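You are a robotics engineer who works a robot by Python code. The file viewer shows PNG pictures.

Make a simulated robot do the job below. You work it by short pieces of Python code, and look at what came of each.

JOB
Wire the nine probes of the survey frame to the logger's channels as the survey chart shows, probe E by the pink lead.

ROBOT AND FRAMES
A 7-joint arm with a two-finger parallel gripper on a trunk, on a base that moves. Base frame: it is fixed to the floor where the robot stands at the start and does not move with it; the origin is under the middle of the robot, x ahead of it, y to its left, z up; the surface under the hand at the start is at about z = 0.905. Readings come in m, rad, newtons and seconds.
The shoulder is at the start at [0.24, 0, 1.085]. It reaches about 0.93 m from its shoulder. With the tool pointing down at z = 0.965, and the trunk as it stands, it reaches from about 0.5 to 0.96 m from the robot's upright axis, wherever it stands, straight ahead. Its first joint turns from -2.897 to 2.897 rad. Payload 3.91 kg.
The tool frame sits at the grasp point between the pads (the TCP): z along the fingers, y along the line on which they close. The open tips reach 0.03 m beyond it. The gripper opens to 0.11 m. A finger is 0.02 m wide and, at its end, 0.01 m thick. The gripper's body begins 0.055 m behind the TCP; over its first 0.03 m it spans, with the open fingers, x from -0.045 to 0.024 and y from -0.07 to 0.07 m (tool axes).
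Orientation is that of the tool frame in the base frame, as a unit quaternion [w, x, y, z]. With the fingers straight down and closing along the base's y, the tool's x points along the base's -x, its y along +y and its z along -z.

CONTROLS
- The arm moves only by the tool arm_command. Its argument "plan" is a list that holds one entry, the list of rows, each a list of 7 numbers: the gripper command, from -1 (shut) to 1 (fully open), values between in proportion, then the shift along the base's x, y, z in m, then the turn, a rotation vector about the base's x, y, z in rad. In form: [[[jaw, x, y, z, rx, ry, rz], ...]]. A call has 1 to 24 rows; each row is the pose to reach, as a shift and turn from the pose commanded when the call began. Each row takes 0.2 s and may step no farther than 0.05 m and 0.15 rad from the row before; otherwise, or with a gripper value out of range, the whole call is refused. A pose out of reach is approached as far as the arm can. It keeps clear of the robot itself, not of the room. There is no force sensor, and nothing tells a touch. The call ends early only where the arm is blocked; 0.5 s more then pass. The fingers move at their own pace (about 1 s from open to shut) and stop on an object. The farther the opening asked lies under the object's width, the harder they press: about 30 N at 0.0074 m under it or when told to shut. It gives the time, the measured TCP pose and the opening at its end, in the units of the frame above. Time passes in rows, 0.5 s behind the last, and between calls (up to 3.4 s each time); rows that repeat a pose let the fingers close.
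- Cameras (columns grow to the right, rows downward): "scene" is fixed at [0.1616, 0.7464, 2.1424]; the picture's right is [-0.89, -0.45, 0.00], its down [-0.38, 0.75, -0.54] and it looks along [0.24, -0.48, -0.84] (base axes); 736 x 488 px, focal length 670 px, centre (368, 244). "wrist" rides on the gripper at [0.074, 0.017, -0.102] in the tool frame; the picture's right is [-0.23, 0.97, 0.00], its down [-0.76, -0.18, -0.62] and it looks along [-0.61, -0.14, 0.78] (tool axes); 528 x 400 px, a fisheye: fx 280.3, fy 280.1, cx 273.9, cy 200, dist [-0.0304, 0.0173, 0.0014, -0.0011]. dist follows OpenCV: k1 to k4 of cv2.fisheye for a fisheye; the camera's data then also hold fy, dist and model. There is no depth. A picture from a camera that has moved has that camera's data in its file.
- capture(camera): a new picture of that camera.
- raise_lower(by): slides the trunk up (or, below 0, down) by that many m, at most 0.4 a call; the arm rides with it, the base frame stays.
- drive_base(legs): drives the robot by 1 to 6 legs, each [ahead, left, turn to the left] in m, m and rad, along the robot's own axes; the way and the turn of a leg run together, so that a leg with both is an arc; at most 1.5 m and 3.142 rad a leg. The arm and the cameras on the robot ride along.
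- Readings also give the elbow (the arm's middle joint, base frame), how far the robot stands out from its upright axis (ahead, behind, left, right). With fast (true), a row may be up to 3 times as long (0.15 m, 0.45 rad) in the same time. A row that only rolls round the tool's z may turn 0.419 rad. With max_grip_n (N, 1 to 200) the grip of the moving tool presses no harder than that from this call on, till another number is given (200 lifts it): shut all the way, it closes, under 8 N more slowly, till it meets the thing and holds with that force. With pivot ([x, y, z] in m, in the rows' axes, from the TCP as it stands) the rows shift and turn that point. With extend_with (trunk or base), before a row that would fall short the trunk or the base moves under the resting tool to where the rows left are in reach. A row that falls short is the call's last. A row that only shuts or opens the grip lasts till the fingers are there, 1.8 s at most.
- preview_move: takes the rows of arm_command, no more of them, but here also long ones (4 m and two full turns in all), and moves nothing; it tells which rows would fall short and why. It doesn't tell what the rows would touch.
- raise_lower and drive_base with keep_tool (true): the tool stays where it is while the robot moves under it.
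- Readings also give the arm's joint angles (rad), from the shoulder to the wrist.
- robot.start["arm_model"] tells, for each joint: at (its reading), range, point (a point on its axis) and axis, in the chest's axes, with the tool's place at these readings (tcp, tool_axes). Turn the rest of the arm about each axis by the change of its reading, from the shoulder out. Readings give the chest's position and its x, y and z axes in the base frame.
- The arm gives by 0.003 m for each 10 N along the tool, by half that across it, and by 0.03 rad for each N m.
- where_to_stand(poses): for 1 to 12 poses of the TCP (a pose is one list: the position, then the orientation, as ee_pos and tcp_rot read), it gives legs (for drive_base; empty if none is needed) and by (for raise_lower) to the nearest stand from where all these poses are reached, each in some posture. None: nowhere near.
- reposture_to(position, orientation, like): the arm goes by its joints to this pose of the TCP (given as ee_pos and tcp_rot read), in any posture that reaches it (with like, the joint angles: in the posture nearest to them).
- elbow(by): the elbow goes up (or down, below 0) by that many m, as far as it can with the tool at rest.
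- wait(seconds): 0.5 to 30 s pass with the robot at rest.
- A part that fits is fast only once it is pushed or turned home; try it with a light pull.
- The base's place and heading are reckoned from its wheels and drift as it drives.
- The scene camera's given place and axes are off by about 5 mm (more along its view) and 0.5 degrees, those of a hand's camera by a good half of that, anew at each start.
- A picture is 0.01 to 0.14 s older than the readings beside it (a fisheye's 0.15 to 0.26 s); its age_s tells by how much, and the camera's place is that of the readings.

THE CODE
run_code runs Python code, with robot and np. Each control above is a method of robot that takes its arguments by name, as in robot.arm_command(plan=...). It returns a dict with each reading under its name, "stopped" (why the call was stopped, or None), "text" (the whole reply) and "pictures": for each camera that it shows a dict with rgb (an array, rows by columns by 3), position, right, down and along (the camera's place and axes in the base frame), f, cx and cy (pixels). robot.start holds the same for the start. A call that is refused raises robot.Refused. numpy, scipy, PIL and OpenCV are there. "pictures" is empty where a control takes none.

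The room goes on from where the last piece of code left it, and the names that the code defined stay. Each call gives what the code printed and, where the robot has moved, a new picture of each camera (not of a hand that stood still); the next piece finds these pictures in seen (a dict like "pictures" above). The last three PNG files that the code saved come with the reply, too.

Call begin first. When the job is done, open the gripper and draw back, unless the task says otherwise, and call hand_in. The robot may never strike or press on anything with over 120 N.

Request:
begin()

```text
The code runs in /workdir/runs/start0.
clock: 0.0
ee_pos: [0.5347, -0.1486, 1.1952]
tcp_rot: [0.0, 0.0, 1.0, 0.0]
width: 0.1104
joint angles: [-0.667, 1.974, 0.906, 1.972, 0.894, 1.95, 1.562]
elbow: [0.5101, 0.1817, 1.2439]
trunk travel left (down, up): [-0.6, 0.082]
robot x, y, heading: [0.0006, -0.0032, -0.003]
stands out: [0.6, 0.34, 0.34, 0.34]
chest position: [0.1394, -0.0003, 1.0857]
chest axes: [[1.0, 0.0, 0.0], [0.0, 1.0, 0.0], [0.0, 0.0, 1.0]]
at 0 s; pictures: scene, wrist
```

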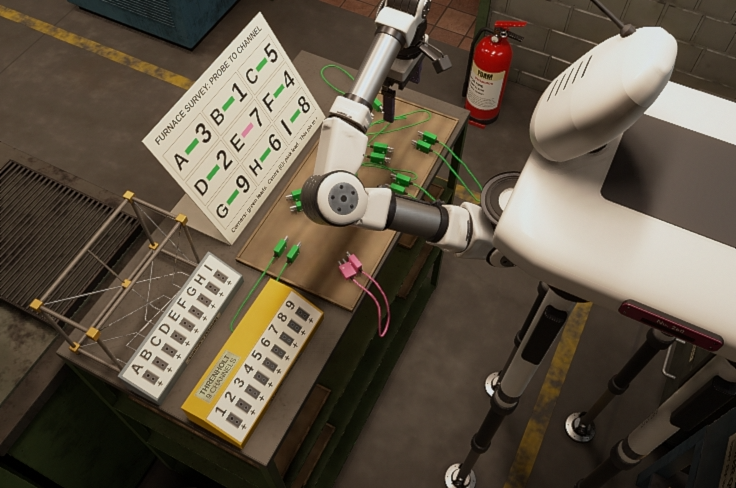

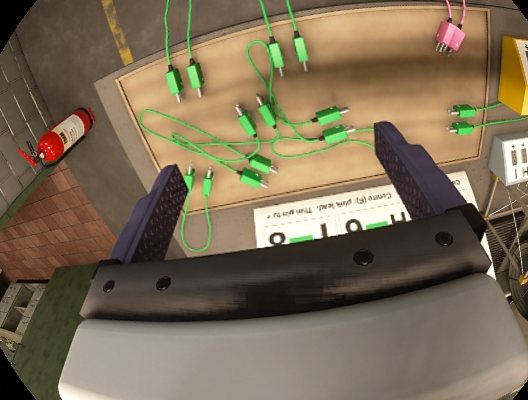

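```python
import os, json
from PIL import Image
s=robot.start
for k,v in s.items():
    if k!='pictures': print(k, v)
for c,p in s['pictures'].items():
    print(c,{k:v for k,v in p.items() if k!='rgb'}, p['rgb'].shape)
im=Image.fromarray(s['pictures']['scene']['rgb'])
im.crop((130,0,350,250)).resize((880,1000),Image.LANCZOS).save('a.png')
im.crop((100,230,340,460)).resize((1080,1035),Image.LANCZOS).save('b.png')
im=Image.fromarray(s['pictures']['wrist']['rgb'])
im.resize((1320,1000),Image.LANCZOS).save('c.png')
print(os.listdir('.'))
```

```text
stopped None
text clock: 0.0
ee_pos: [0.5347, -0.1486, 1.1952]
tcp_rot: [0.0, 0.0, 1.0, 0.0]
width: 0.1104
joint angles: [-0.667, 1.974, 0.906, 1.972, 0.894, 1.95, 1.562]
elbow: [0.5101, 0.1817, 1.2439]
trunk travel left (down, up): [-0.6, 0.082]
robot x, y, heading: [0.0006, -0.0032, -0.003]
stands out: [0.6, 0.34, 0.34, 0.34]
chest position: [0.1394, -0.0003, 1.0857]
chest axes: [[1.0, 0.0, 0.0], [0.0, 1.0, 0.0], [0.0, 0.0, 1.0]]
clock 0.0
ee_pos [0.5347, -0.1486, 1.1952]
tcp_rot [0.0, 0.0, 1.0, 0.0]
width 0.1104
joint angles [-0.667, 1.974, 0.906, 1.972, 0.894, 1.95, 1.562]
elbow [0.5101, 0.1817, 1.2439]
trunk travel left (down, up) [-0.6, 0.082]
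robot x, y, heading [0.0006, -0.0032, -0.003]
stands out [0.6, 0.34, 0.34, 0.34]
chest position [0.1394, -0.0003, 1.0857]
chest axes [[1.0, 0.0, 0.0], [0.0, 1.0, 0.0], [0.0, 0.0, 1.0]]
arm_model {'at': [-0.66706, 1.97362, 0.90583, 1.97205, 0.89343, 1.94866, 1.56137], 'range': [[-2.86234, 2.86234], [-1.15192, 2.16421], [-2.56563, 2.56563], [0.03491, 2.56563], [-2.86234, 2.86234], [-2.00713, 2.00713], [-3.00197, 3.00197]], 'point': [[0.1, 0.0, 0.1], [0.1, 0.0, 0.0], [0.1781, 0.0615, 0.0423], [0.3707, 0.1778, 0.1611], [0.3972, 0.0786, 0.2243], [0.395, -0.1488, 0.3147], [0.395, -0.1489, 0.2447]], 'axis': [[0.0, 0.0, -1.0], [0.6186, -0.7857, 0.0], [0.7228, 0.5691, 0.392], [0.6241, -0.294, -0.7239], [-0.0091, -0.9292, 0.3695], [1.0, -0.0097, 0.0002], [0.0002, -0.0005, -1.0]], 'slides': [False, False, False, False, False, False, False], 'tcp': [0.395, -0.1489, 0.1097], 'tool_axes': [[-1.0, 0.0003, -0.0002], [0.0003, 1.0, -0.0005], [0.0002, -0.0005, -1.0]]}
scene {'position': array([0.1616, 0.7464, 2.1424]), 'right': array([-0.892, -0.452,  0.   ]), 'down': array([-0.3812,  0.7524, -0.5371]), 'along': array([ 0.2428, -0.4791, -0.8435]), 'f': 670.4, 'cx': 368.0, 'cy': 244.0, 'age_s': 0.087} (488, 736, 3)
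wrist {'position': array([ 0.4611, -0.1317,  1.2965]), 'right': array([2.265e-01, 9.740e-01, 4.000e-04]), 'down': array([ 0.7618, -0.1774,  0.6231]), 'along': array([ 0.6069, -0.1408, -0.7822]), 'f': 280.3, 'cx': 273.9, 'cy': 200.0, 'fy': 280.1, 'dist': array([-0.0304,  0.0173,  0.0014, -0.0011]), 'model': 'fisheye', 'age_s': 0.194} (400, 528, 3)
['now.json', '.link', '.new', 'a.png', '.mark', 'c.png', '.shown', 'printed.txt', 'pics', 'b.png']
at 0 s; pictures: a.png, b.png, c.png
```

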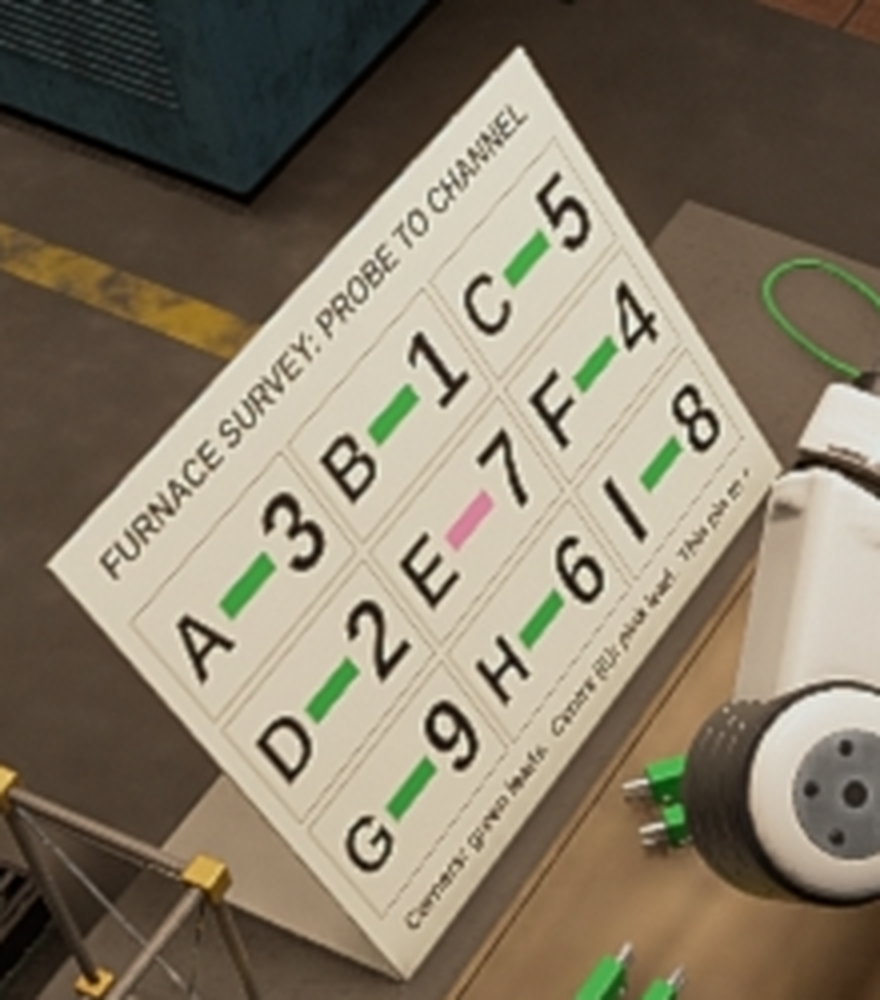

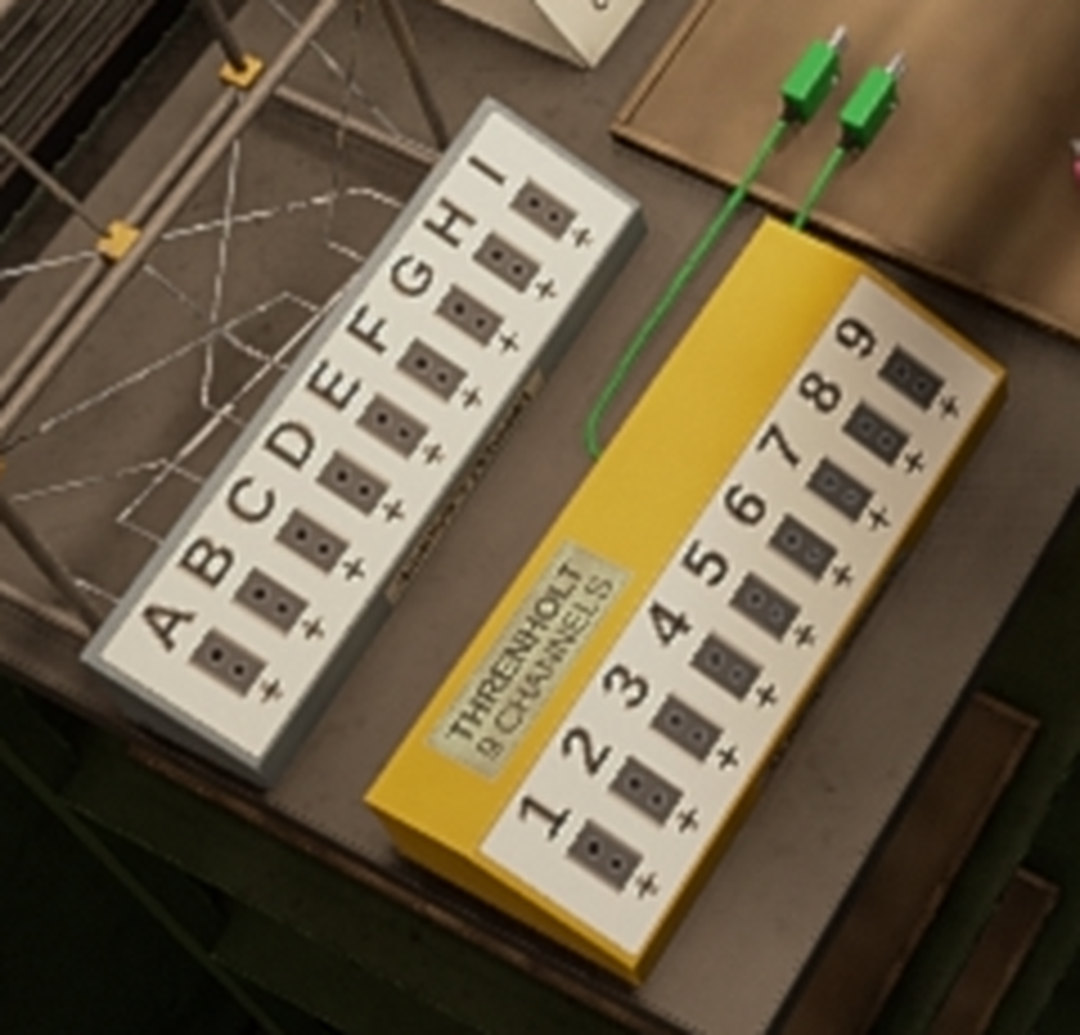

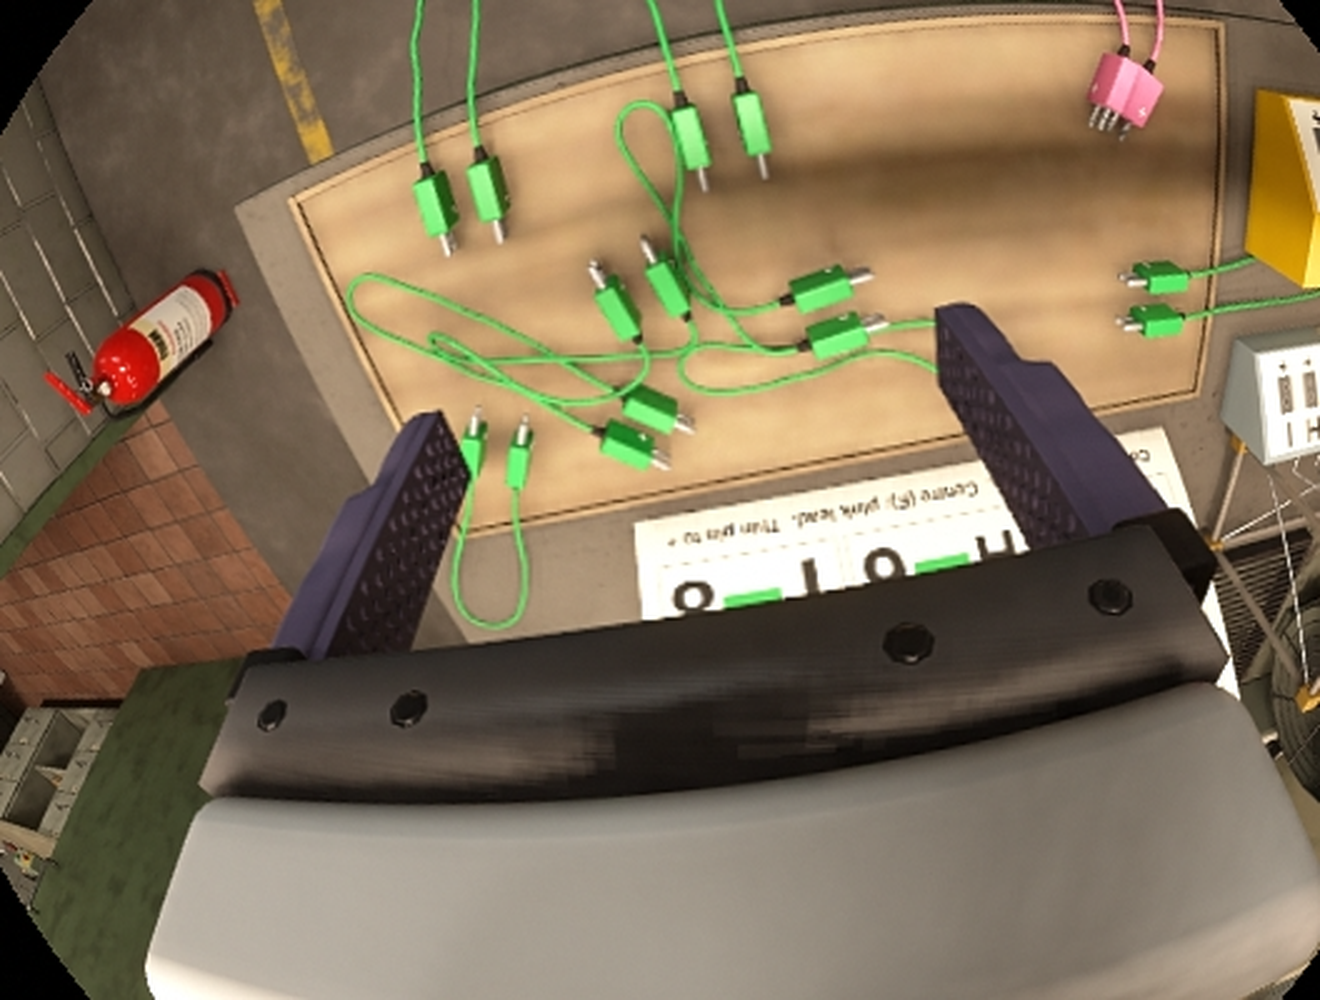

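```python
lib = r'''
import numpy as np, cv2, pickle, os, time
from PIL import Image, ImageDraw
from scipy.spatial.transform import Rotation as Rot
from scipy.optimize import least_squares
np.set_printoptions(precision=4, suppress=True, linewidth=160)
def camR(p):
    M=np.array([p['right'],p['down'],p['along']],float).T
    u,s,vt=np.linalg.svd(M); return u@vt
def proj(p,X):
    X=np.atleast_2d(np.array(X,float)); c=(X-p['position'])@camR(p)
    if p.get('model')=='fisheye':
        r=np.hypot(c[:,0],c[:,1])+1e-12; th=np.arctan2(r,c[:,2]); k=p['dist']
        td=th*(1+k[0]*th**2+k[1]*th**4+k[2]*th**6+k[3]*th**8)
        return np.c_[p['cx']+p['f']*td*c[:,0]/r, p['cy']+p['fy']*td*c[:,1]/r]
    return np.c_[p['cx']+p['f']*c[:,0]/c[:,2], p['cy']+p['f']*c[:,1]/c[:,2]]
def ray(p,uv):
    uv=np.atleast_2d(np.array(uv,float))
    if p.get('model')=='fisheye':
        a=(uv[:,0]-p['cx'])/p['f']; b=(uv[:,1]-p['cy'])/p['fy']; td=np.hypot(a,b)+1e-12; th=td.copy(); k=p['dist']
        for i in range(12): th=td/(1+k[0]*th**2+k[1]*th**4+k[2]*th**6+k[3]*th**8)
        d=np.c_[np.sin(th)*a/td,np.sin(th)*b/td,np.cos(th)]
    else:
        d=np.c_[(uv[:,0]-p['cx'])/p['f'],(uv[:,1]-p['cy'])/p['f'],np.ones(len(uv))]; d/=np.linalg.norm(d,axis=1)[:,None]
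    return d@camR(p).T
def onz(p,uv,z):
    d=ray(p,uv); t=(z-p['position'][2])/d[:,2]; return p['position']+d*t[:,None]
def onplane(p,uv,P,n):
    d=ray(p,uv); t=((np.array(P)-p['position'])@n)/(d@n); return p['position']+d*t[:,None]
def tri(obs):
    A=np.zeros((3,3)); b=np.zeros(3)
    for p,uv in obs:
        d=ray(p,uv)[0]; M=np.eye(3)-np.outer(d,d); A+=M; b+=M@p['position']
    X=np.linalg.solve(A,b)
    return X,[np.round(proj(p,X)[0]-uv,1) for p,uv in obs]
def q2R(q): return Rot.from_quat([q[1],q[2],q[3],q[0]]).as_matrix()
def R2q(R):
    q=Rot.from_matrix(R).as_quat(); return [float(q[3]),float(q[0]),float(q[1]),float(q[2])]
def rv(v): return Rot.from_rotvec(v).as_matrix()
def lg(R): return Rot.from_matrix(R).as_rotvec()
def warp(p,O,ex,ey,nx,ny,step):
    I,J=np.meshgrid(np.arange(nx),np.arange(ny))
    X=np.array(O)+step*(I.reshape(-1,1)*np.array(ex)+J.reshape(-1,1)*np.array(ey))
    uv=proj(p,X).astype(np.float32).reshape(ny,nx,2)
    return cv2.remap(p['rgb'],uv[...,0],uv[...,1],cv2.INTER_CUBIC)
def top(p,x0,x1,y0,y1,z,step=0.001,grid=0.05,name=None):
    # picture: up=+x, left=+y
    nx=int(round((y1-y0)/step)); ny=int(round((x1-x0)/step))
    im=warp(p,[x1,y1,z],[0,-1,0],[-1,0,0],nx,ny,step).copy()
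    if grid:
        for x in np.arange(np.ceil(x0/grid)*grid,x1,grid):
            j=int(round((x1-x)/step)); cv2.line(im,(0,j),(12,j),(255,255,0),1); cv2.putText(im,'%.2f'%x,(14,j+4),0,0.4,(255,255,0),1)
            for y in np.arange(np.ceil(y0/grid)*grid,y1,grid):
                i=int(round((y1-y)/step)); cv2.drawMarker(im,(i,j),(0,255,255),0,5,1)
        for y in np.arange(np.ceil(y0/grid)*grid,y1,grid):
            i=int(round((y1-y)/step)); cv2.line(im,(i,0),(i,10),(255,255,0),1); cv2.putText(im,'%.2f'%y,(i-16,22),0,0.4,(255,255,0),1)
    if name: Image.fromarray(im).save(name)
    return im
def zoom(p,box,k,name=None,ticks=10,marks=None):
    x0,y0,x1,y1=[int(v) for v in box]
    I,J=np.meshgrid(np.arange(int((x1-x0)*k)),np.arange(int((y1-y0)*k)))
    im=cv2.remap(p['rgb'],(x0+I/k).astype(np.float32),(y0+J/k).astype(np.float32),cv2.INTER_LANCZOS4).copy()
    if ticks:
        for x in range(int(np.ceil(x0/ticks))*ticks,x1,ticks):
            i=int((x-x0)*k); cv2.line(im,(i,0),(i,6),(255,255,0),1); cv2.putText(im,str(x),(i-10,17),0,0.35,(255,255,0),1)
        for y in range(int(np.ceil(y0/ticks))*ticks,y1,ticks):
            j=int((y-y0)*k); cv2.line(im,(0,j),(6,j),(255,255,0),1); cv2.putText(im,str(y),(8,j+4),0,0.35,(255,255,0),1)
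    if marks is not None:
        for u,v in marks: cv2.drawMarker(im,(int(round((u-x0)*k)),int(round((v-y0)*k))),(255,0,0),0,7,1)
    if name: Image.fromarray(im).save(name)
    return im
'''
open('lib.py','w').write(lib); exec(lib)
S0=s['pictures']['scene']; W0=s['pictures']['wrist']
top(S0,0.3,1.15,-0.45,0.75,0.905,0.001,name='a.png')
top(W0,0.3,0.9,-0.45,0.35,0.912,0.0007,name='b.png');
```

```text
at 0 s; pictures: a.png, b.png
```

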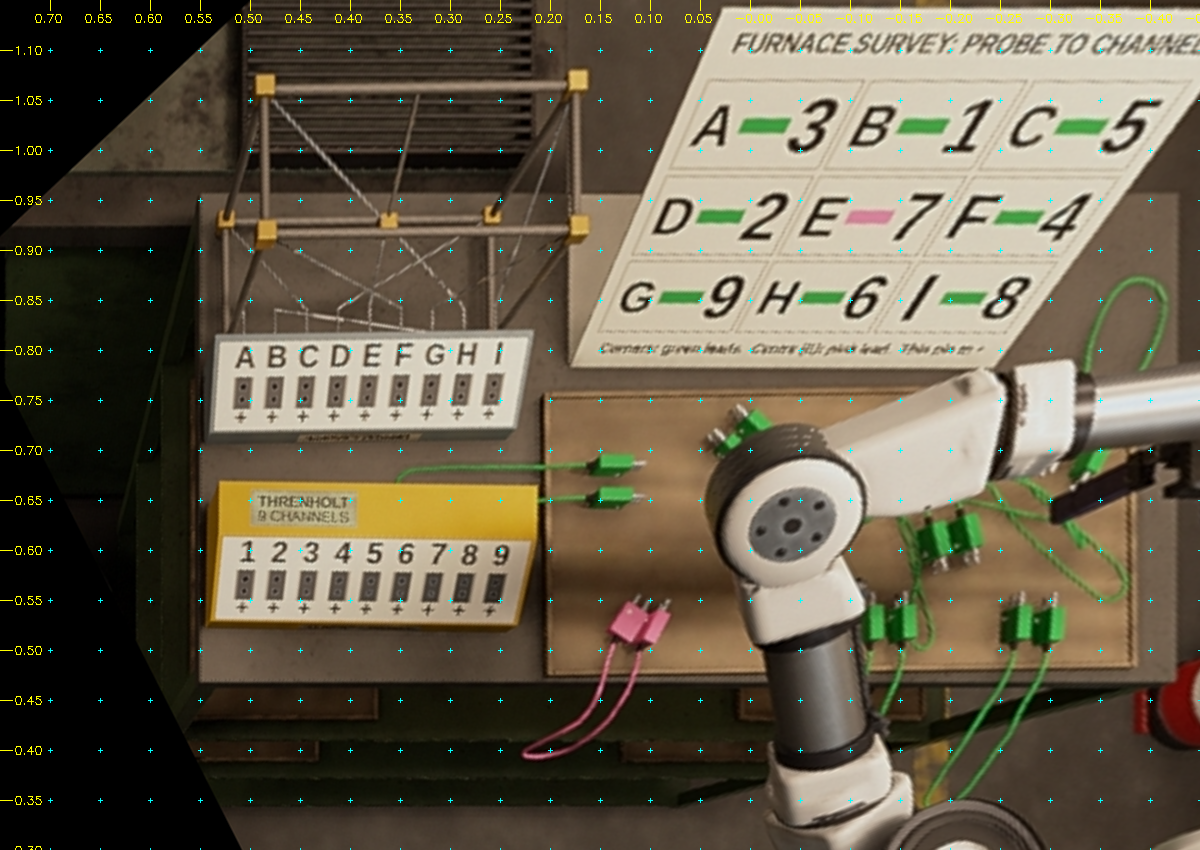

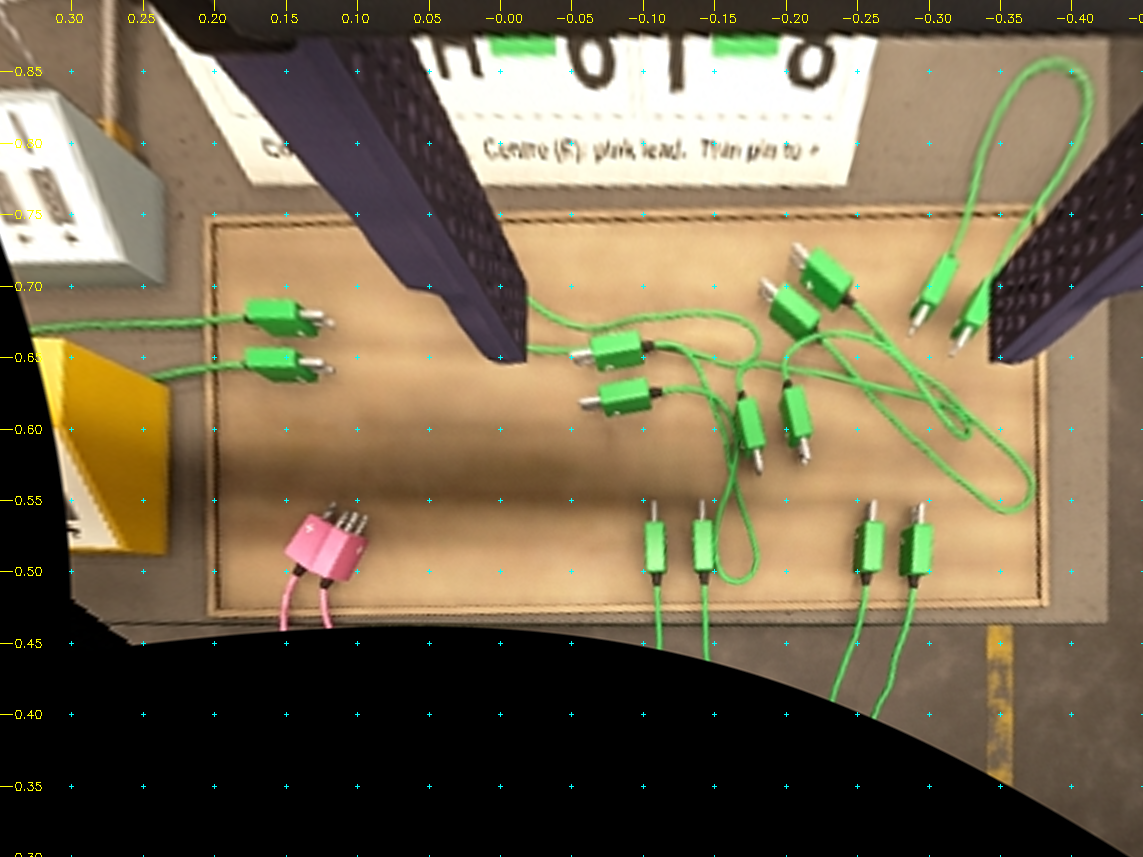

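```python
lib2 = r'''
AM=robot.start['arm_model']
Q0=np.array(AM['at']); QR=np.array(AM['range']); PT=np.array(AM['point']); AX=np.array(AM['axis']); AX=AX/np.linalg.norm(AX,axis=1)[:,None]
def orth(M):
    u,s_,vt=np.linalg.svd(M); return u@vt
TR0=orth(np.array(AM['tool_axes']).T); TP0=np.array(AM['tcp'])
def fk(q,full=False):
    R=np.eye(3); t=np.zeros(3); pts=[]; axs=[]
    for i in range(7):
        pts.append(R@PT[i]+t); axs.append(R@AX[i])
        Ri=rv(AX[i]*(q[i]-Q0[i])); t=t+R@(PT[i]-Ri@PT[i]); R=R@Ri
    if full: return R@TP0+t,R@TR0,np.array(pts),np.array(axs)
    return R@TP0+t,R@TR0
RD=np.diag([-1.,1,-1])
def Rz(a): return rv([0,0,np.radians(a)])
def Ry(a): return rv([0,np.radians(a),0])
def Rx(a): return rv([np.radians(a),0,0])
def ori(yaw=0,tilt=0,roll=0):
    # tilt>0: fingers lean toward the heading 'yaw' (camera behind and below); 
    return Rz(yaw)@Ry(-tilt)@RD@Rz(roll)
class St: pass
def upd(r):
    st.r=r; st.p=np.array(r['ee_pos']); st.R=q2R(r['tcp_rot']); st.q=np.array(r['joint angles']); st.w=r['width']
    st.chest=np.array(r['chest position']); st.chR=np.array(r['chest axes']).T
def sync(): st.cp=st.p.copy(); st.cR=st.R.copy()
def jaw(w): return float(np.clip(w/0.055-1,-1,1))
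def show():
    print('t',st.r['clock'],'p',st.p,'perr',(st.p-st.cp)*1000,'rerr',np.degrees(lg(st.R@st.cR.T)).round(2),'w',st.w,'q',st.q.round(2),'elb',st.r['elbow'],'stop',st.r.get('stopped'))
def send(poses,jaws=None,**kw):
    # absolute poses [(p,R)], already finely spaced
    if jaws is None: jaws=[st.j]*len(poses)
    for k in range(0,len(poses),24):
        ch=poses[k:k+24]; js=jaws[k:k+24]
        rows=[[float(j)]+[float(v) for v in (p-st.cp)]+[float(v) for v in lg(R@st.cR.T)] for (p,R),j in zip(ch,js)]
        r=robot.arm_command(plan=[rows],**kw); upd(r); st.j=js[-1]
        if r.get('stopped'):
            print('STOPPED:',r['stopped']); sync(); return False
        st.cp=np.array(ch[-1][0],float); st.cR=ch[-1][1].copy()
    return True
def interp(way,ds=0.03,da=0.12,p0=None,R0=None):
    p0=st.cp if p0 is None else p0; R0=st.cR if R0 is None else R0; out=[]
    for p,R in way:
        p=p0 if p is None else np.array(p,float); R=R0 if R is None else R
        w=lg(R@R0.T); n=max(1,int(np.ceil(np.linalg.norm(p-p0)/ds-1e-6)),int(np.ceil(np.linalg.norm(w)/da-1e-6)))
        for i in range(1,n+1): out.append((p0+(p-p0)*i/n, rv(w*i/n)@R0))
        p0,R0=p,R
    return out
def go(p=None,R=None,ds=0.03,da=0.12,j=None,quiet=False,**kw):
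    if j is not None: st.j=j
    ok=send(interp([(p,R)],ds,da),**kw)
    if not quiet: show()
    return ok
def path(way,ds=0.03,da=0.12,quiet=False,**kw):
    ok=send(interp(way,ds,da),**kw)
    if not quiet: show()
    return ok
def grip(j,n=2,**kw):
    ok=send([(st.cp,st.cR)]*n,[j]*n,**kw); return st.w
def prev(way):
    ps=interp(way,0.5,0.8)
    rows=[[float(st.j)]+[float(v) for v in (p-st.cp)]+[float(v) for v in lg(R@st.cR.T)] for p,R in ps]
    return robot.preview_move(plan=[rows])['text']
PICS=globals().get('PICS',{})
def snap(name=None,cam='wrist'):
    r=robot.capture(camera=cam); p=dict(r['pictures'][cam])
    if 'ee_pos' in r: upd(r)
    p['tp']=st.p.copy(); p['tR']=st.R.copy(); p['w']=st.w; p['q']=st.q.copy()
    p['pos0']=p['position'].copy(); p['R0']=camR(p)
    if name: PICS[name]=p
    return p
'''
open('lib2.py','w').write(lib2); exec(lib2)
st=St(); upd(robot.start); sync(); st.j=1.0
r=robot.raise_lower(by=0.06); upd(r); sync(); show()
print(fk(st.q)[0]+st.chest)
print(prev([([0.66,-0.15,1.15],ori(0,-25))]))
```

```text
t 1.3 p [ 0.5357 -0.1482  1.2532] perr [0. 0. 0.] rerr [0. 0. 0.] w 0.1104 q [-0.67  1.97  0.91  1.98  0.9   1.95  1.56] elb [0.5099, 0.1788, 1.3084] stop None
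[ 0.5353 -0.1498  1.2531]
every row is in reach
at 1 s; pictures: scene, wrist
```

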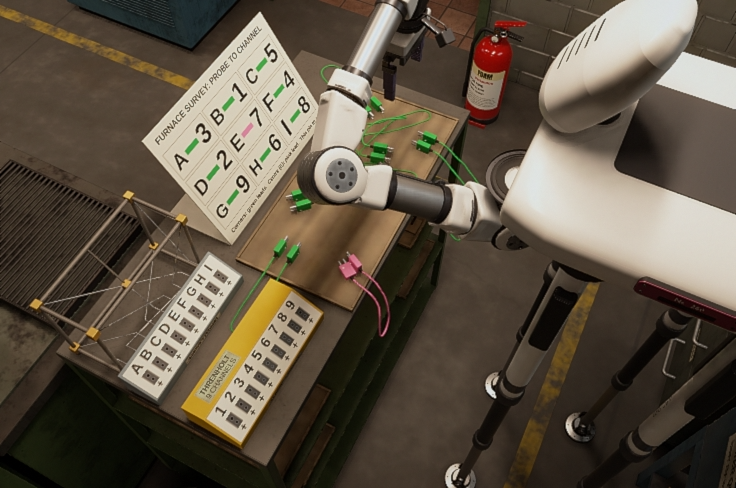

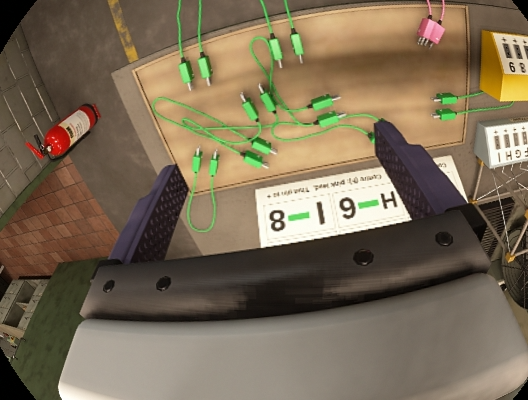

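```python
print('chart top', onplane(S0,[[142,141]],[0,0.178,0],np.array([0,1.,0])), onplane(S0,[[260,12]],[0,-0.245,0],np.array([0,1.,0])))
print('frame', onplane(S0,[[37,305],[93,333]],[0,0.524,0],np.array([0,1.,0])), onplane(S0,[[128,196],[181,218]],[0,0.258,0],np.array([0,1.,0])))
go([0.62,-0.2,1.12],ori(0,0))
p=snap('t1')
top(p,0.42,0.9,-0.45,0.1,0.917,0.0005,name='a.png');
```

```text
chart top [[0.9353 0.178  1.1646]] [[ 0.9325 -0.245   1.1645]]
frame [[0.9309 0.524  1.0839]
 [0.802  0.524  1.0927]] [[0.9372 0.258  1.0831]
 [0.8087 0.258  1.0912]]
t 3.1 p [ 0.6173 -0.2006  1.1213] perr [-2.7 -0.6  1.3] rerr [0. 0. 0.] w 0.1104 q [-0.52  1.8   1.24  1.94  1.23  1.78  1.65] elb [0.5568, 0.1464, 1.2385] stop None
at 3 s; pictures: scene, wrist, a.png
```

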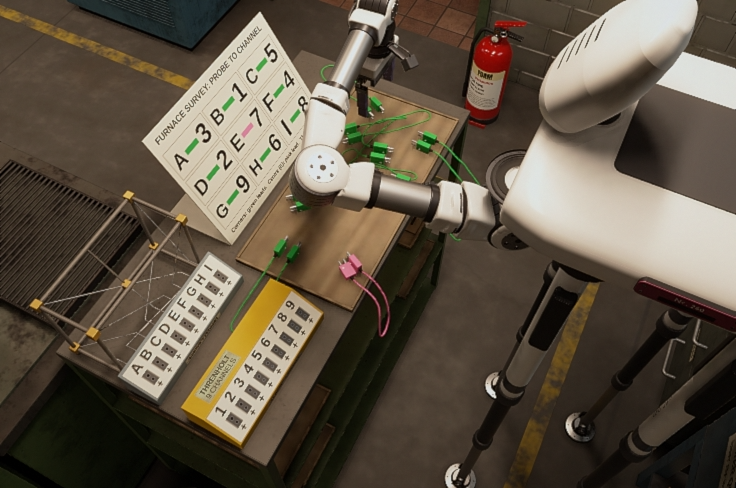

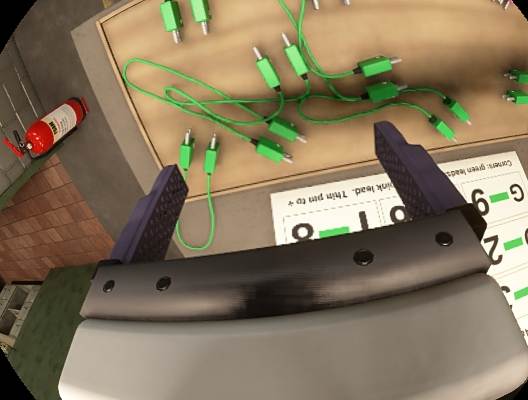

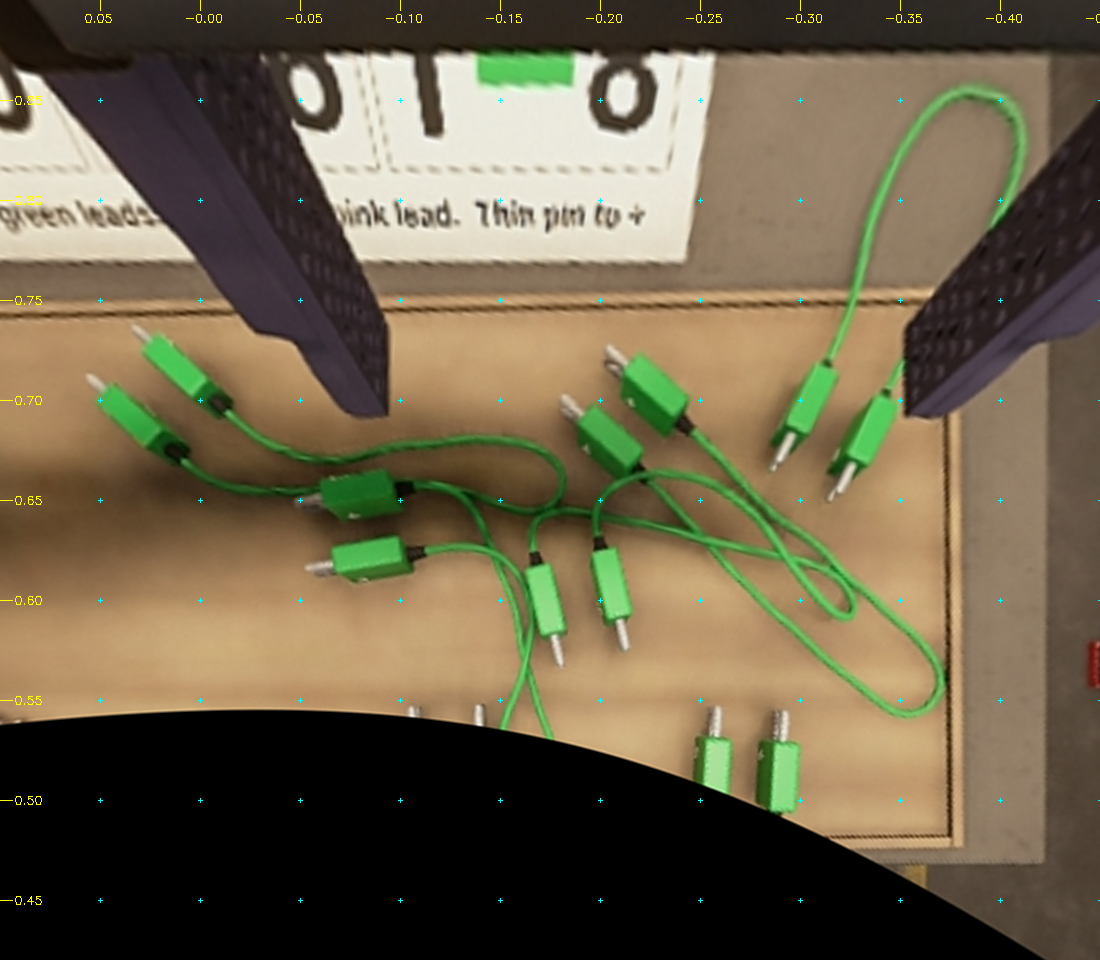

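```python
go([0.60,-0.20,1.02],ori(0,0))
p=snap('t2'); show()
zoom(p,(100,0,460,200),3.5,'a.png',ticks=20)
go([0.58,-0.06,1.01],ori(0,0))
p=snap('t3'); show()
zoom(p,(100,0,460,200),3.5,'b.png',ticks=20)
go([0.56,0.09,1.01],ori(0,0))
p=snap('t4'); show()
zoom(p,(100,0,460,200),3.5,'c.png',ticks=20);
```

```text
t 4.2 p [ 0.5978 -0.1996  1.0212] perr [-2.2  0.4  1.2] rerr [0. 0. 0.] w 0.1104 q [-0.56  1.69  1.41  2.11  1.39  1.65  1.57] elb [0.5616, 0.1596, 1.1915] stop None
t 4.2 p [ 0.5978 -0.1996  1.0212] perr [-2.2  0.4  1.2] rerr [0. 0. 0.] w 0.1104 q [-0.56  1.69  1.41  2.11  1.39  1.65  1.57] elb [0.5616, 0.1596, 1.1915] stop None
t 5.7 p [ 0.5783 -0.0592  1.011 ] perr [-1.7  0.8  1. ] rerr [-0.11 -0.11 -0.11] w 0.1104 q [-1.    1.63  1.37  2.33  1.4   1.67  1.8 ] elb [0.4683, 0.2806, 1.173] stop None
t 5.7 p [ 0.5783 -0.0592  1.011 ] perr [-1.7  0.8  1. ] rerr [-0.11 -0.11 -0.11] w 0.1104 q [-1.    1.63  1.37  2.33  1.4   1.67  1.8 ] elb [0.4683, 0.2806, 1.173] stop None
t 7.2 p [0.5578 0.0887 1.0126] perr [-2.2 -1.3  2.6] rerr [-0.11  0.    0.  ] w 0.1104 q [-1.46  1.62  1.35  2.36  1.38  1.68  2.22] elb [0.316, 0.3532, 1.1714] stop None
t 7.2 p [0.5578 0.0887 1.0126] perr [-2.2 -1.3  2.6] rerr [-0.11  0.    0.  ] w 0.1104 q [-1.46  1.62  1.35  2.36  1.38  1.68  2.22] elb [0.316, 0.3532, 1.1714] stop None
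at 7 s; pictures: scene, wrist, a.png, b.png, c.png
```

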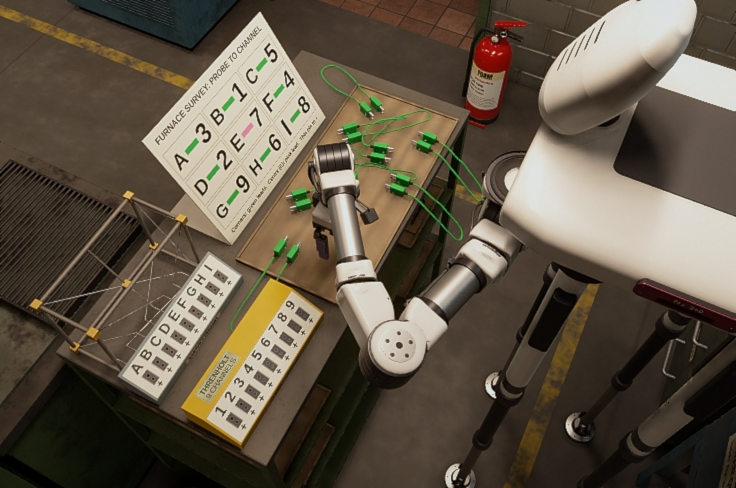

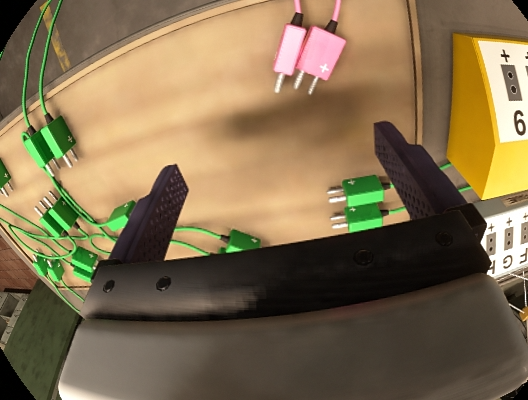

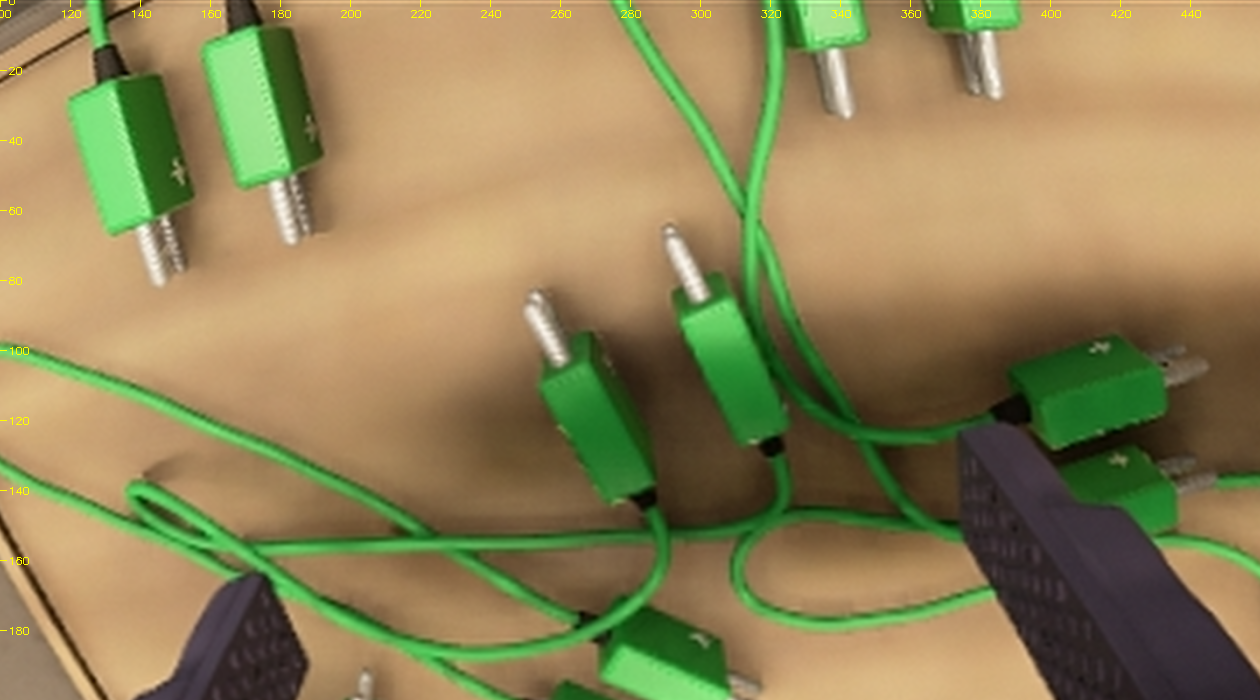

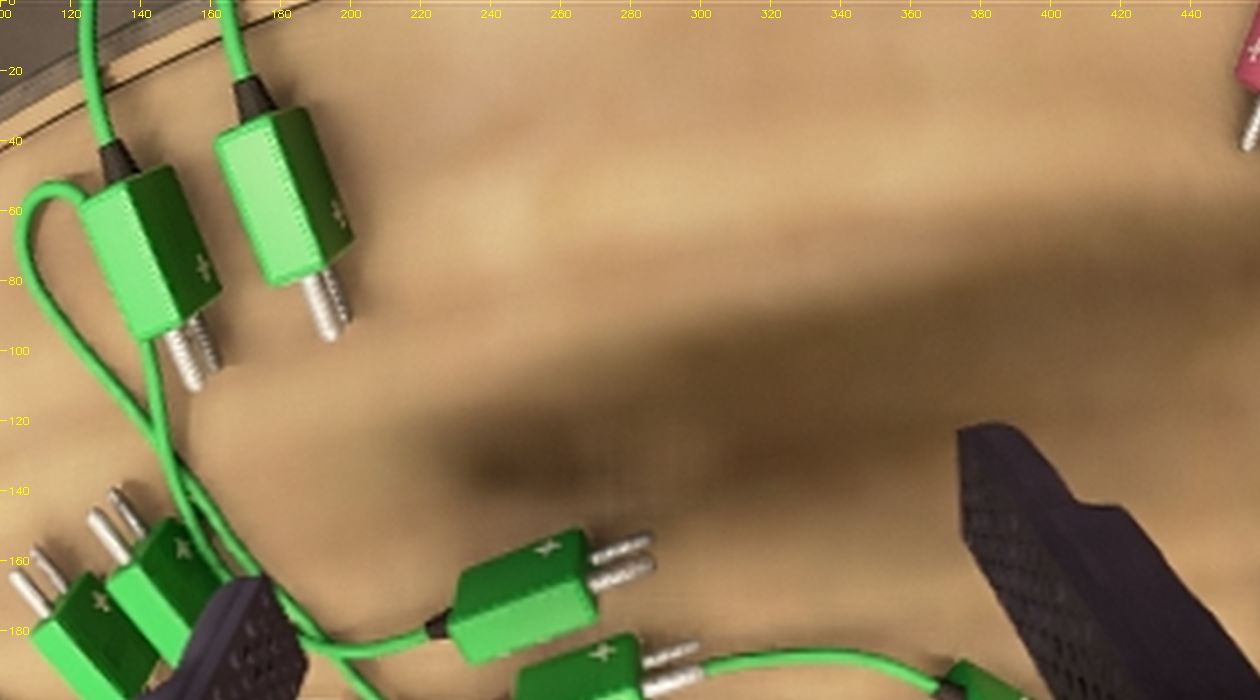

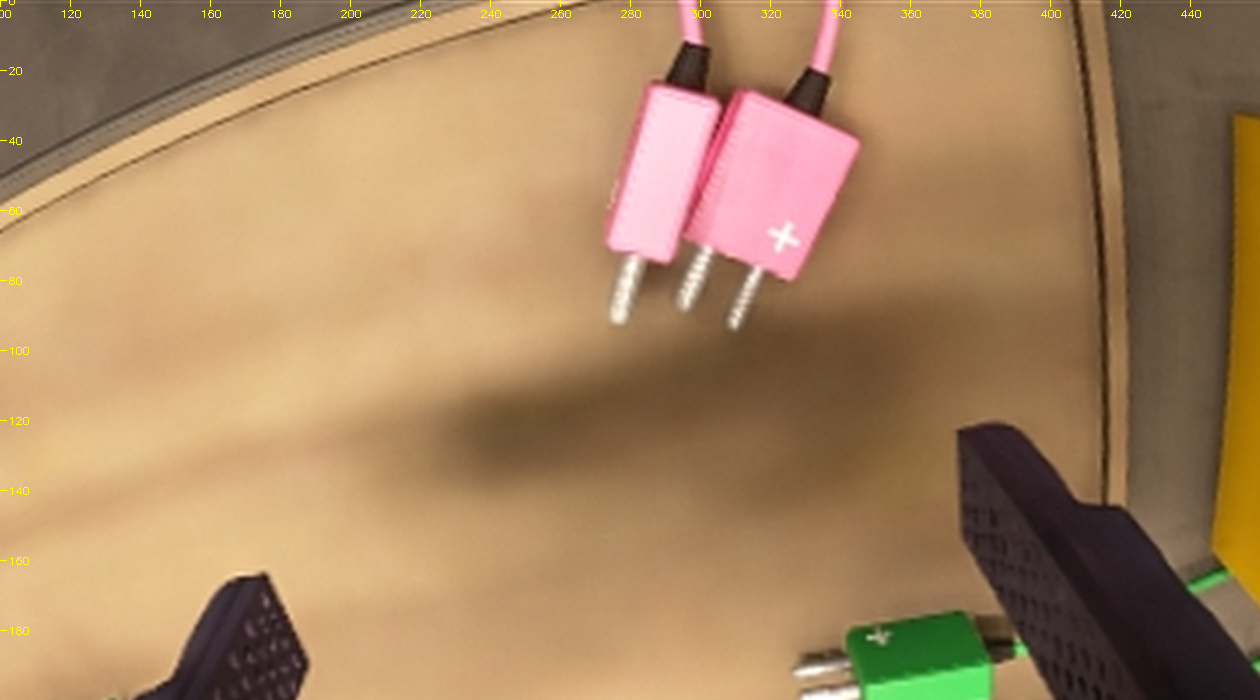

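```python
print(prev([([0.58,0.25,1.06],ori(0,0)),([0.60,0.45,1.06],ori(0,0))]))
go([0.56,0.09,1.07])
go([0.58,0.28,1.06],ori(0,0))
p=snap('b1')
zoom(p,(100,0,460,270),3.3,'a.png',ticks=20)
go([0.60,0.45,1.06],ori(0,0))
p=snap('b2')
zoom(p,(100,0,460,270),3.3,'b.png',ticks=20);
print(robot.capture(camera='wrist').keys())
```

```text
would fall short: row 2 (row 2: joint 7 at its end (1 is at the shoulder); short by 0.097 m and 0.0 rad; another posture of the arm reaches the last pose; with extend_with the robot looks for a place from which the rows are in reach)
t 8.2 p [0.5616 0.0893 1.0708] perr [ 1.6 -0.7  0.8] rerr [-0.11  0.    0.  ] w 0.1104 q [-1.46  1.74  1.24  2.3   1.22  1.69  2.25] elb [0.3097, 0.3474, 1.2161] stop None
t 10.1 p [0.5784 0.2825 1.0634] perr [-1.6  2.5  3.4] rerr [-0.11  0.    0.  ] w 0.1104 q [-1.68  1.66  1.3   1.97  1.38  1.78  2.82] elb [0.2359, 0.3597, 1.1865] stop None
t 11.4 p [0.588  0.3513 1.0616] perr [-12.  -98.7   1.6] rerr [0. 0. 0.] w 0.1104 q [-1.63  1.56  1.2   1.76  1.52  1.94  3.01] elb [0.2513, 0.3619, 1.1377] stop None
dict_keys(['stopped', 'text', 'taken', 'pictures'])
at 11 s; pictures: scene, wrist, a.png, b.png
```

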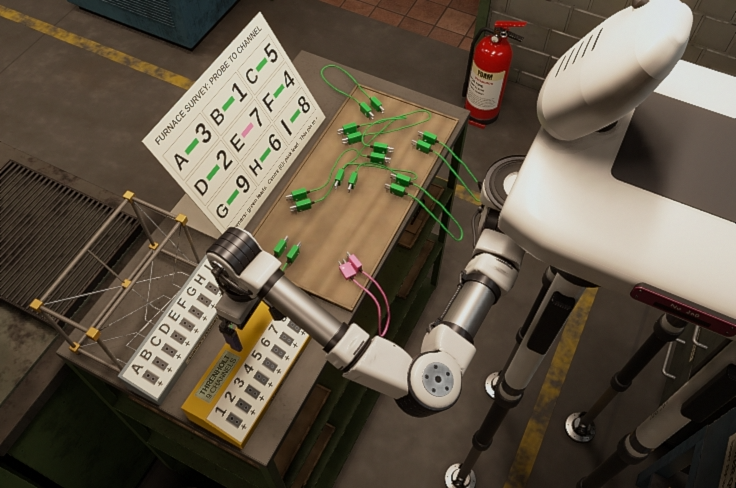

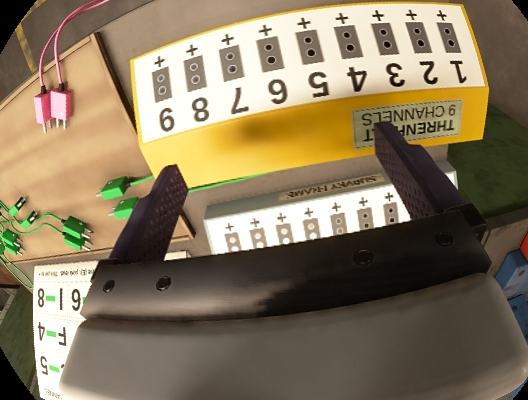

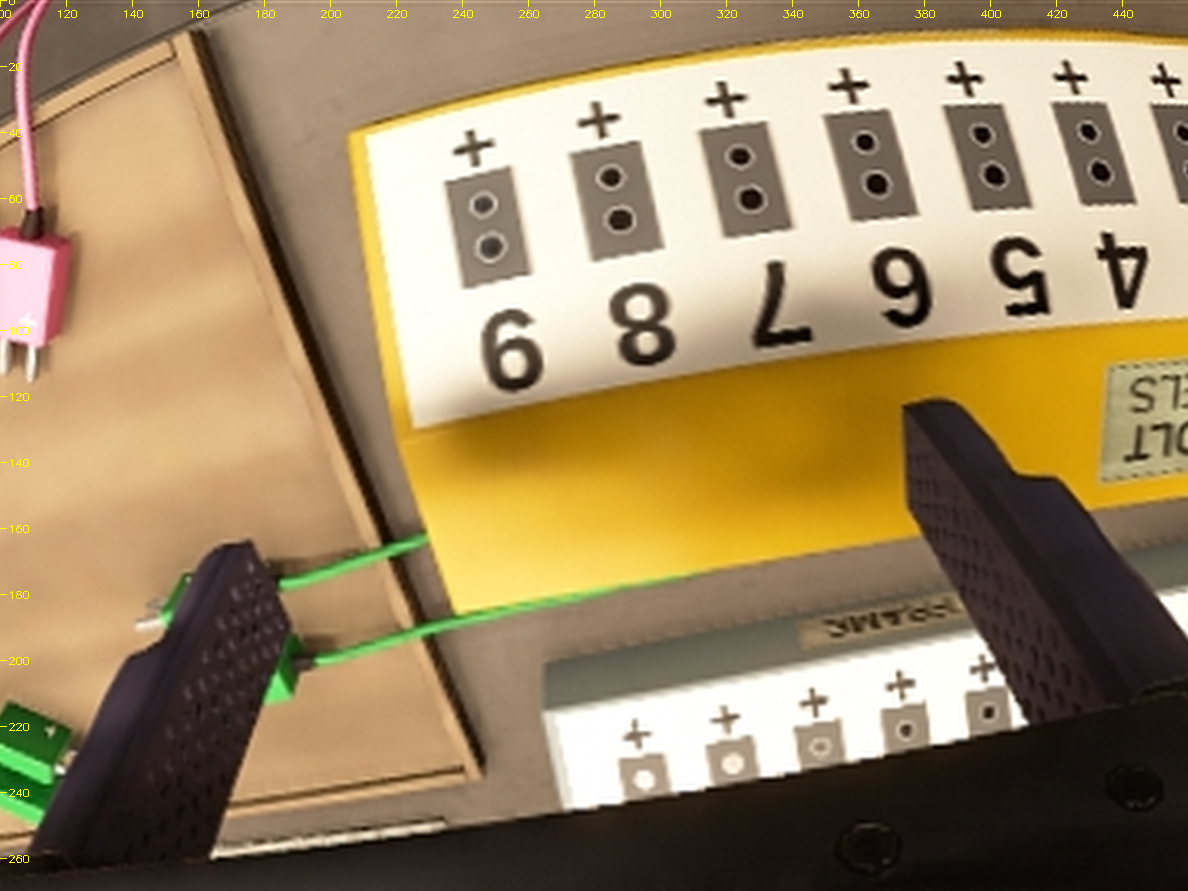

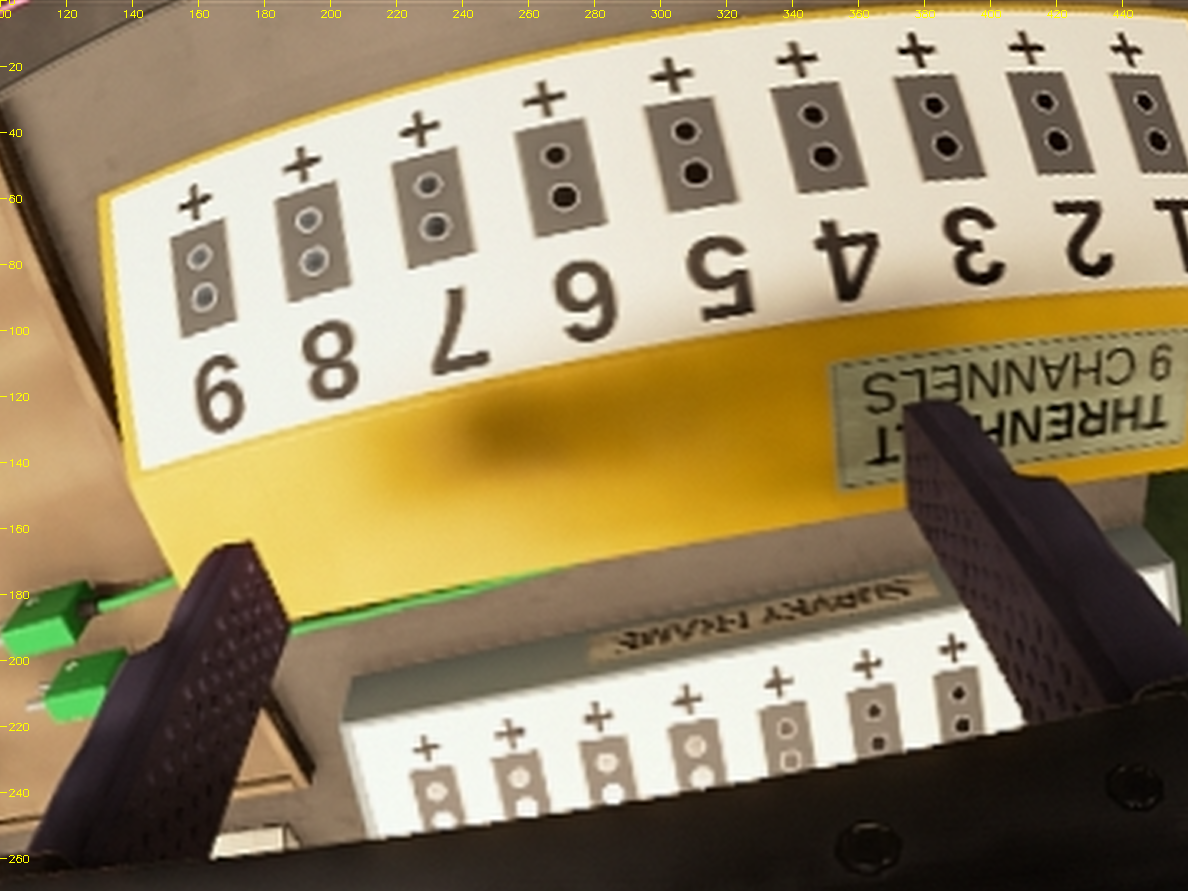

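```python
print(st.r['text']); print(st.r.keys())
print(robot.capture(camera='wrist')['text'])
print(fk(st.q)[0]+st.chest)
P,R_,pts,axs=fk(np.zeros(7),True); print(P,R_,pts,axs,sep='\n')
for k in ['t1','t2','t3','t4','b1','b2']:
    p=PICS[k]; print(k,p['tp'], fk(p['q'])[0], p['tR'].T@(p['position']-p['tp']))
```

```text
clock: 11.4
ee_pos: [0.588, 0.3513, 1.0616]
tcp_rot: [0.0, 0.0, 1.0, 0.0]
width: 0.1104
joint angles: [-1.634, 1.555, 1.203, 1.758, 1.517, 1.936, 3.011]
elbow: [0.2513, 0.3619, 1.1377]
out of reach, approached as far as the arm can: row 3 (row 3: joint 7 at its end (1 is at the shoulder); short by 0.012 m and 0.0 rad)
joints allow a turn about the tool's z of: [0.0, -5.934]
trunk travel left (down, up): [-0.66, 0.022]
robot x, y, heading: [0.0006, -0.0032, -0.003]
stands out: [0.633, 0.34, 0.428, 0.34]
chest position: [0.1409, 0.0003, 1.131]
chest axes: [[1.0, 0.0, -0.0002], [0.0, 1.0, -0.0002], [0.0002, 0.0002, 1.0]]
dict_keys(['stopped', 'text', 'clock', 'ee_pos', 'tcp_rot', 'width', 'joint angles', 'elbow', 'out of reach, approached as far as the arm can', "joints allow a turn about the tool's z of", 'trunk travel left (down, up)', 'robot x, y, heading', 'stands out', 'chest position', 'chest axes', 'pictures'])
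taken
[0.5883 0.3532 1.063 ]
[ 0.0999  0.0001 -0.925 ]
[[-1.      0.      0.0001]
 [ 0.      1.     -0.    ]
 [-0.0001 -0.     -1.    ]]
[[ 0.1     0.      0.1   ]
 [ 0.1     0.      0.    ]
 [ 0.0999  0.     -0.108 ]
 [ 0.1352  0.     -0.36  ]
 [ 0.0999  0.0001 -0.4753]
 [ 0.0999  0.     -0.72  ]
 [ 0.0999  0.     -0.79  ]]
[[ 0.      0.     -1.    ]
 [-0.0001 -1.      0.    ]
 [-0.      0.     -1.    ]
 [-0.     -1.     -0.    ]
 [-0.      0.     -1.    ]
 [ 0.     -1.      0.    ]
 [ 0.0001 -0.     -1.    ]]
t1 [ 0.6173 -0.2006  1.1213] [ 0.4774 -0.2011 -0.0245] [ 0.0729  0.0173 -0.1017]
t2 [ 0.5978 -0.1996  1.0212] [ 0.4574 -0.2    -0.1239] [ 0.0742  0.0177 -0.1014]
t3 [ 0.5783 -0.0592  1.011 ] [ 0.4381 -0.0589 -0.1345] [ 0.0726  0.0178 -0.1036]
t4 [0.5578 0.0887 1.0126] [ 0.4186  0.0888 -0.1304] [ 0.0726  0.0167 -0.1021]
b1 [0.5784 0.2825 1.0634] [ 0.4394  0.2811 -0.0819] [ 0.0726  0.0156 -0.1006]
b2 [0.588  0.3513 1.0616] [ 0.4474  0.3529 -0.068 ] [ 0.0734  0.0193 -0.102 ]
at 11 s; pictures: none, as the robot has not moved
```

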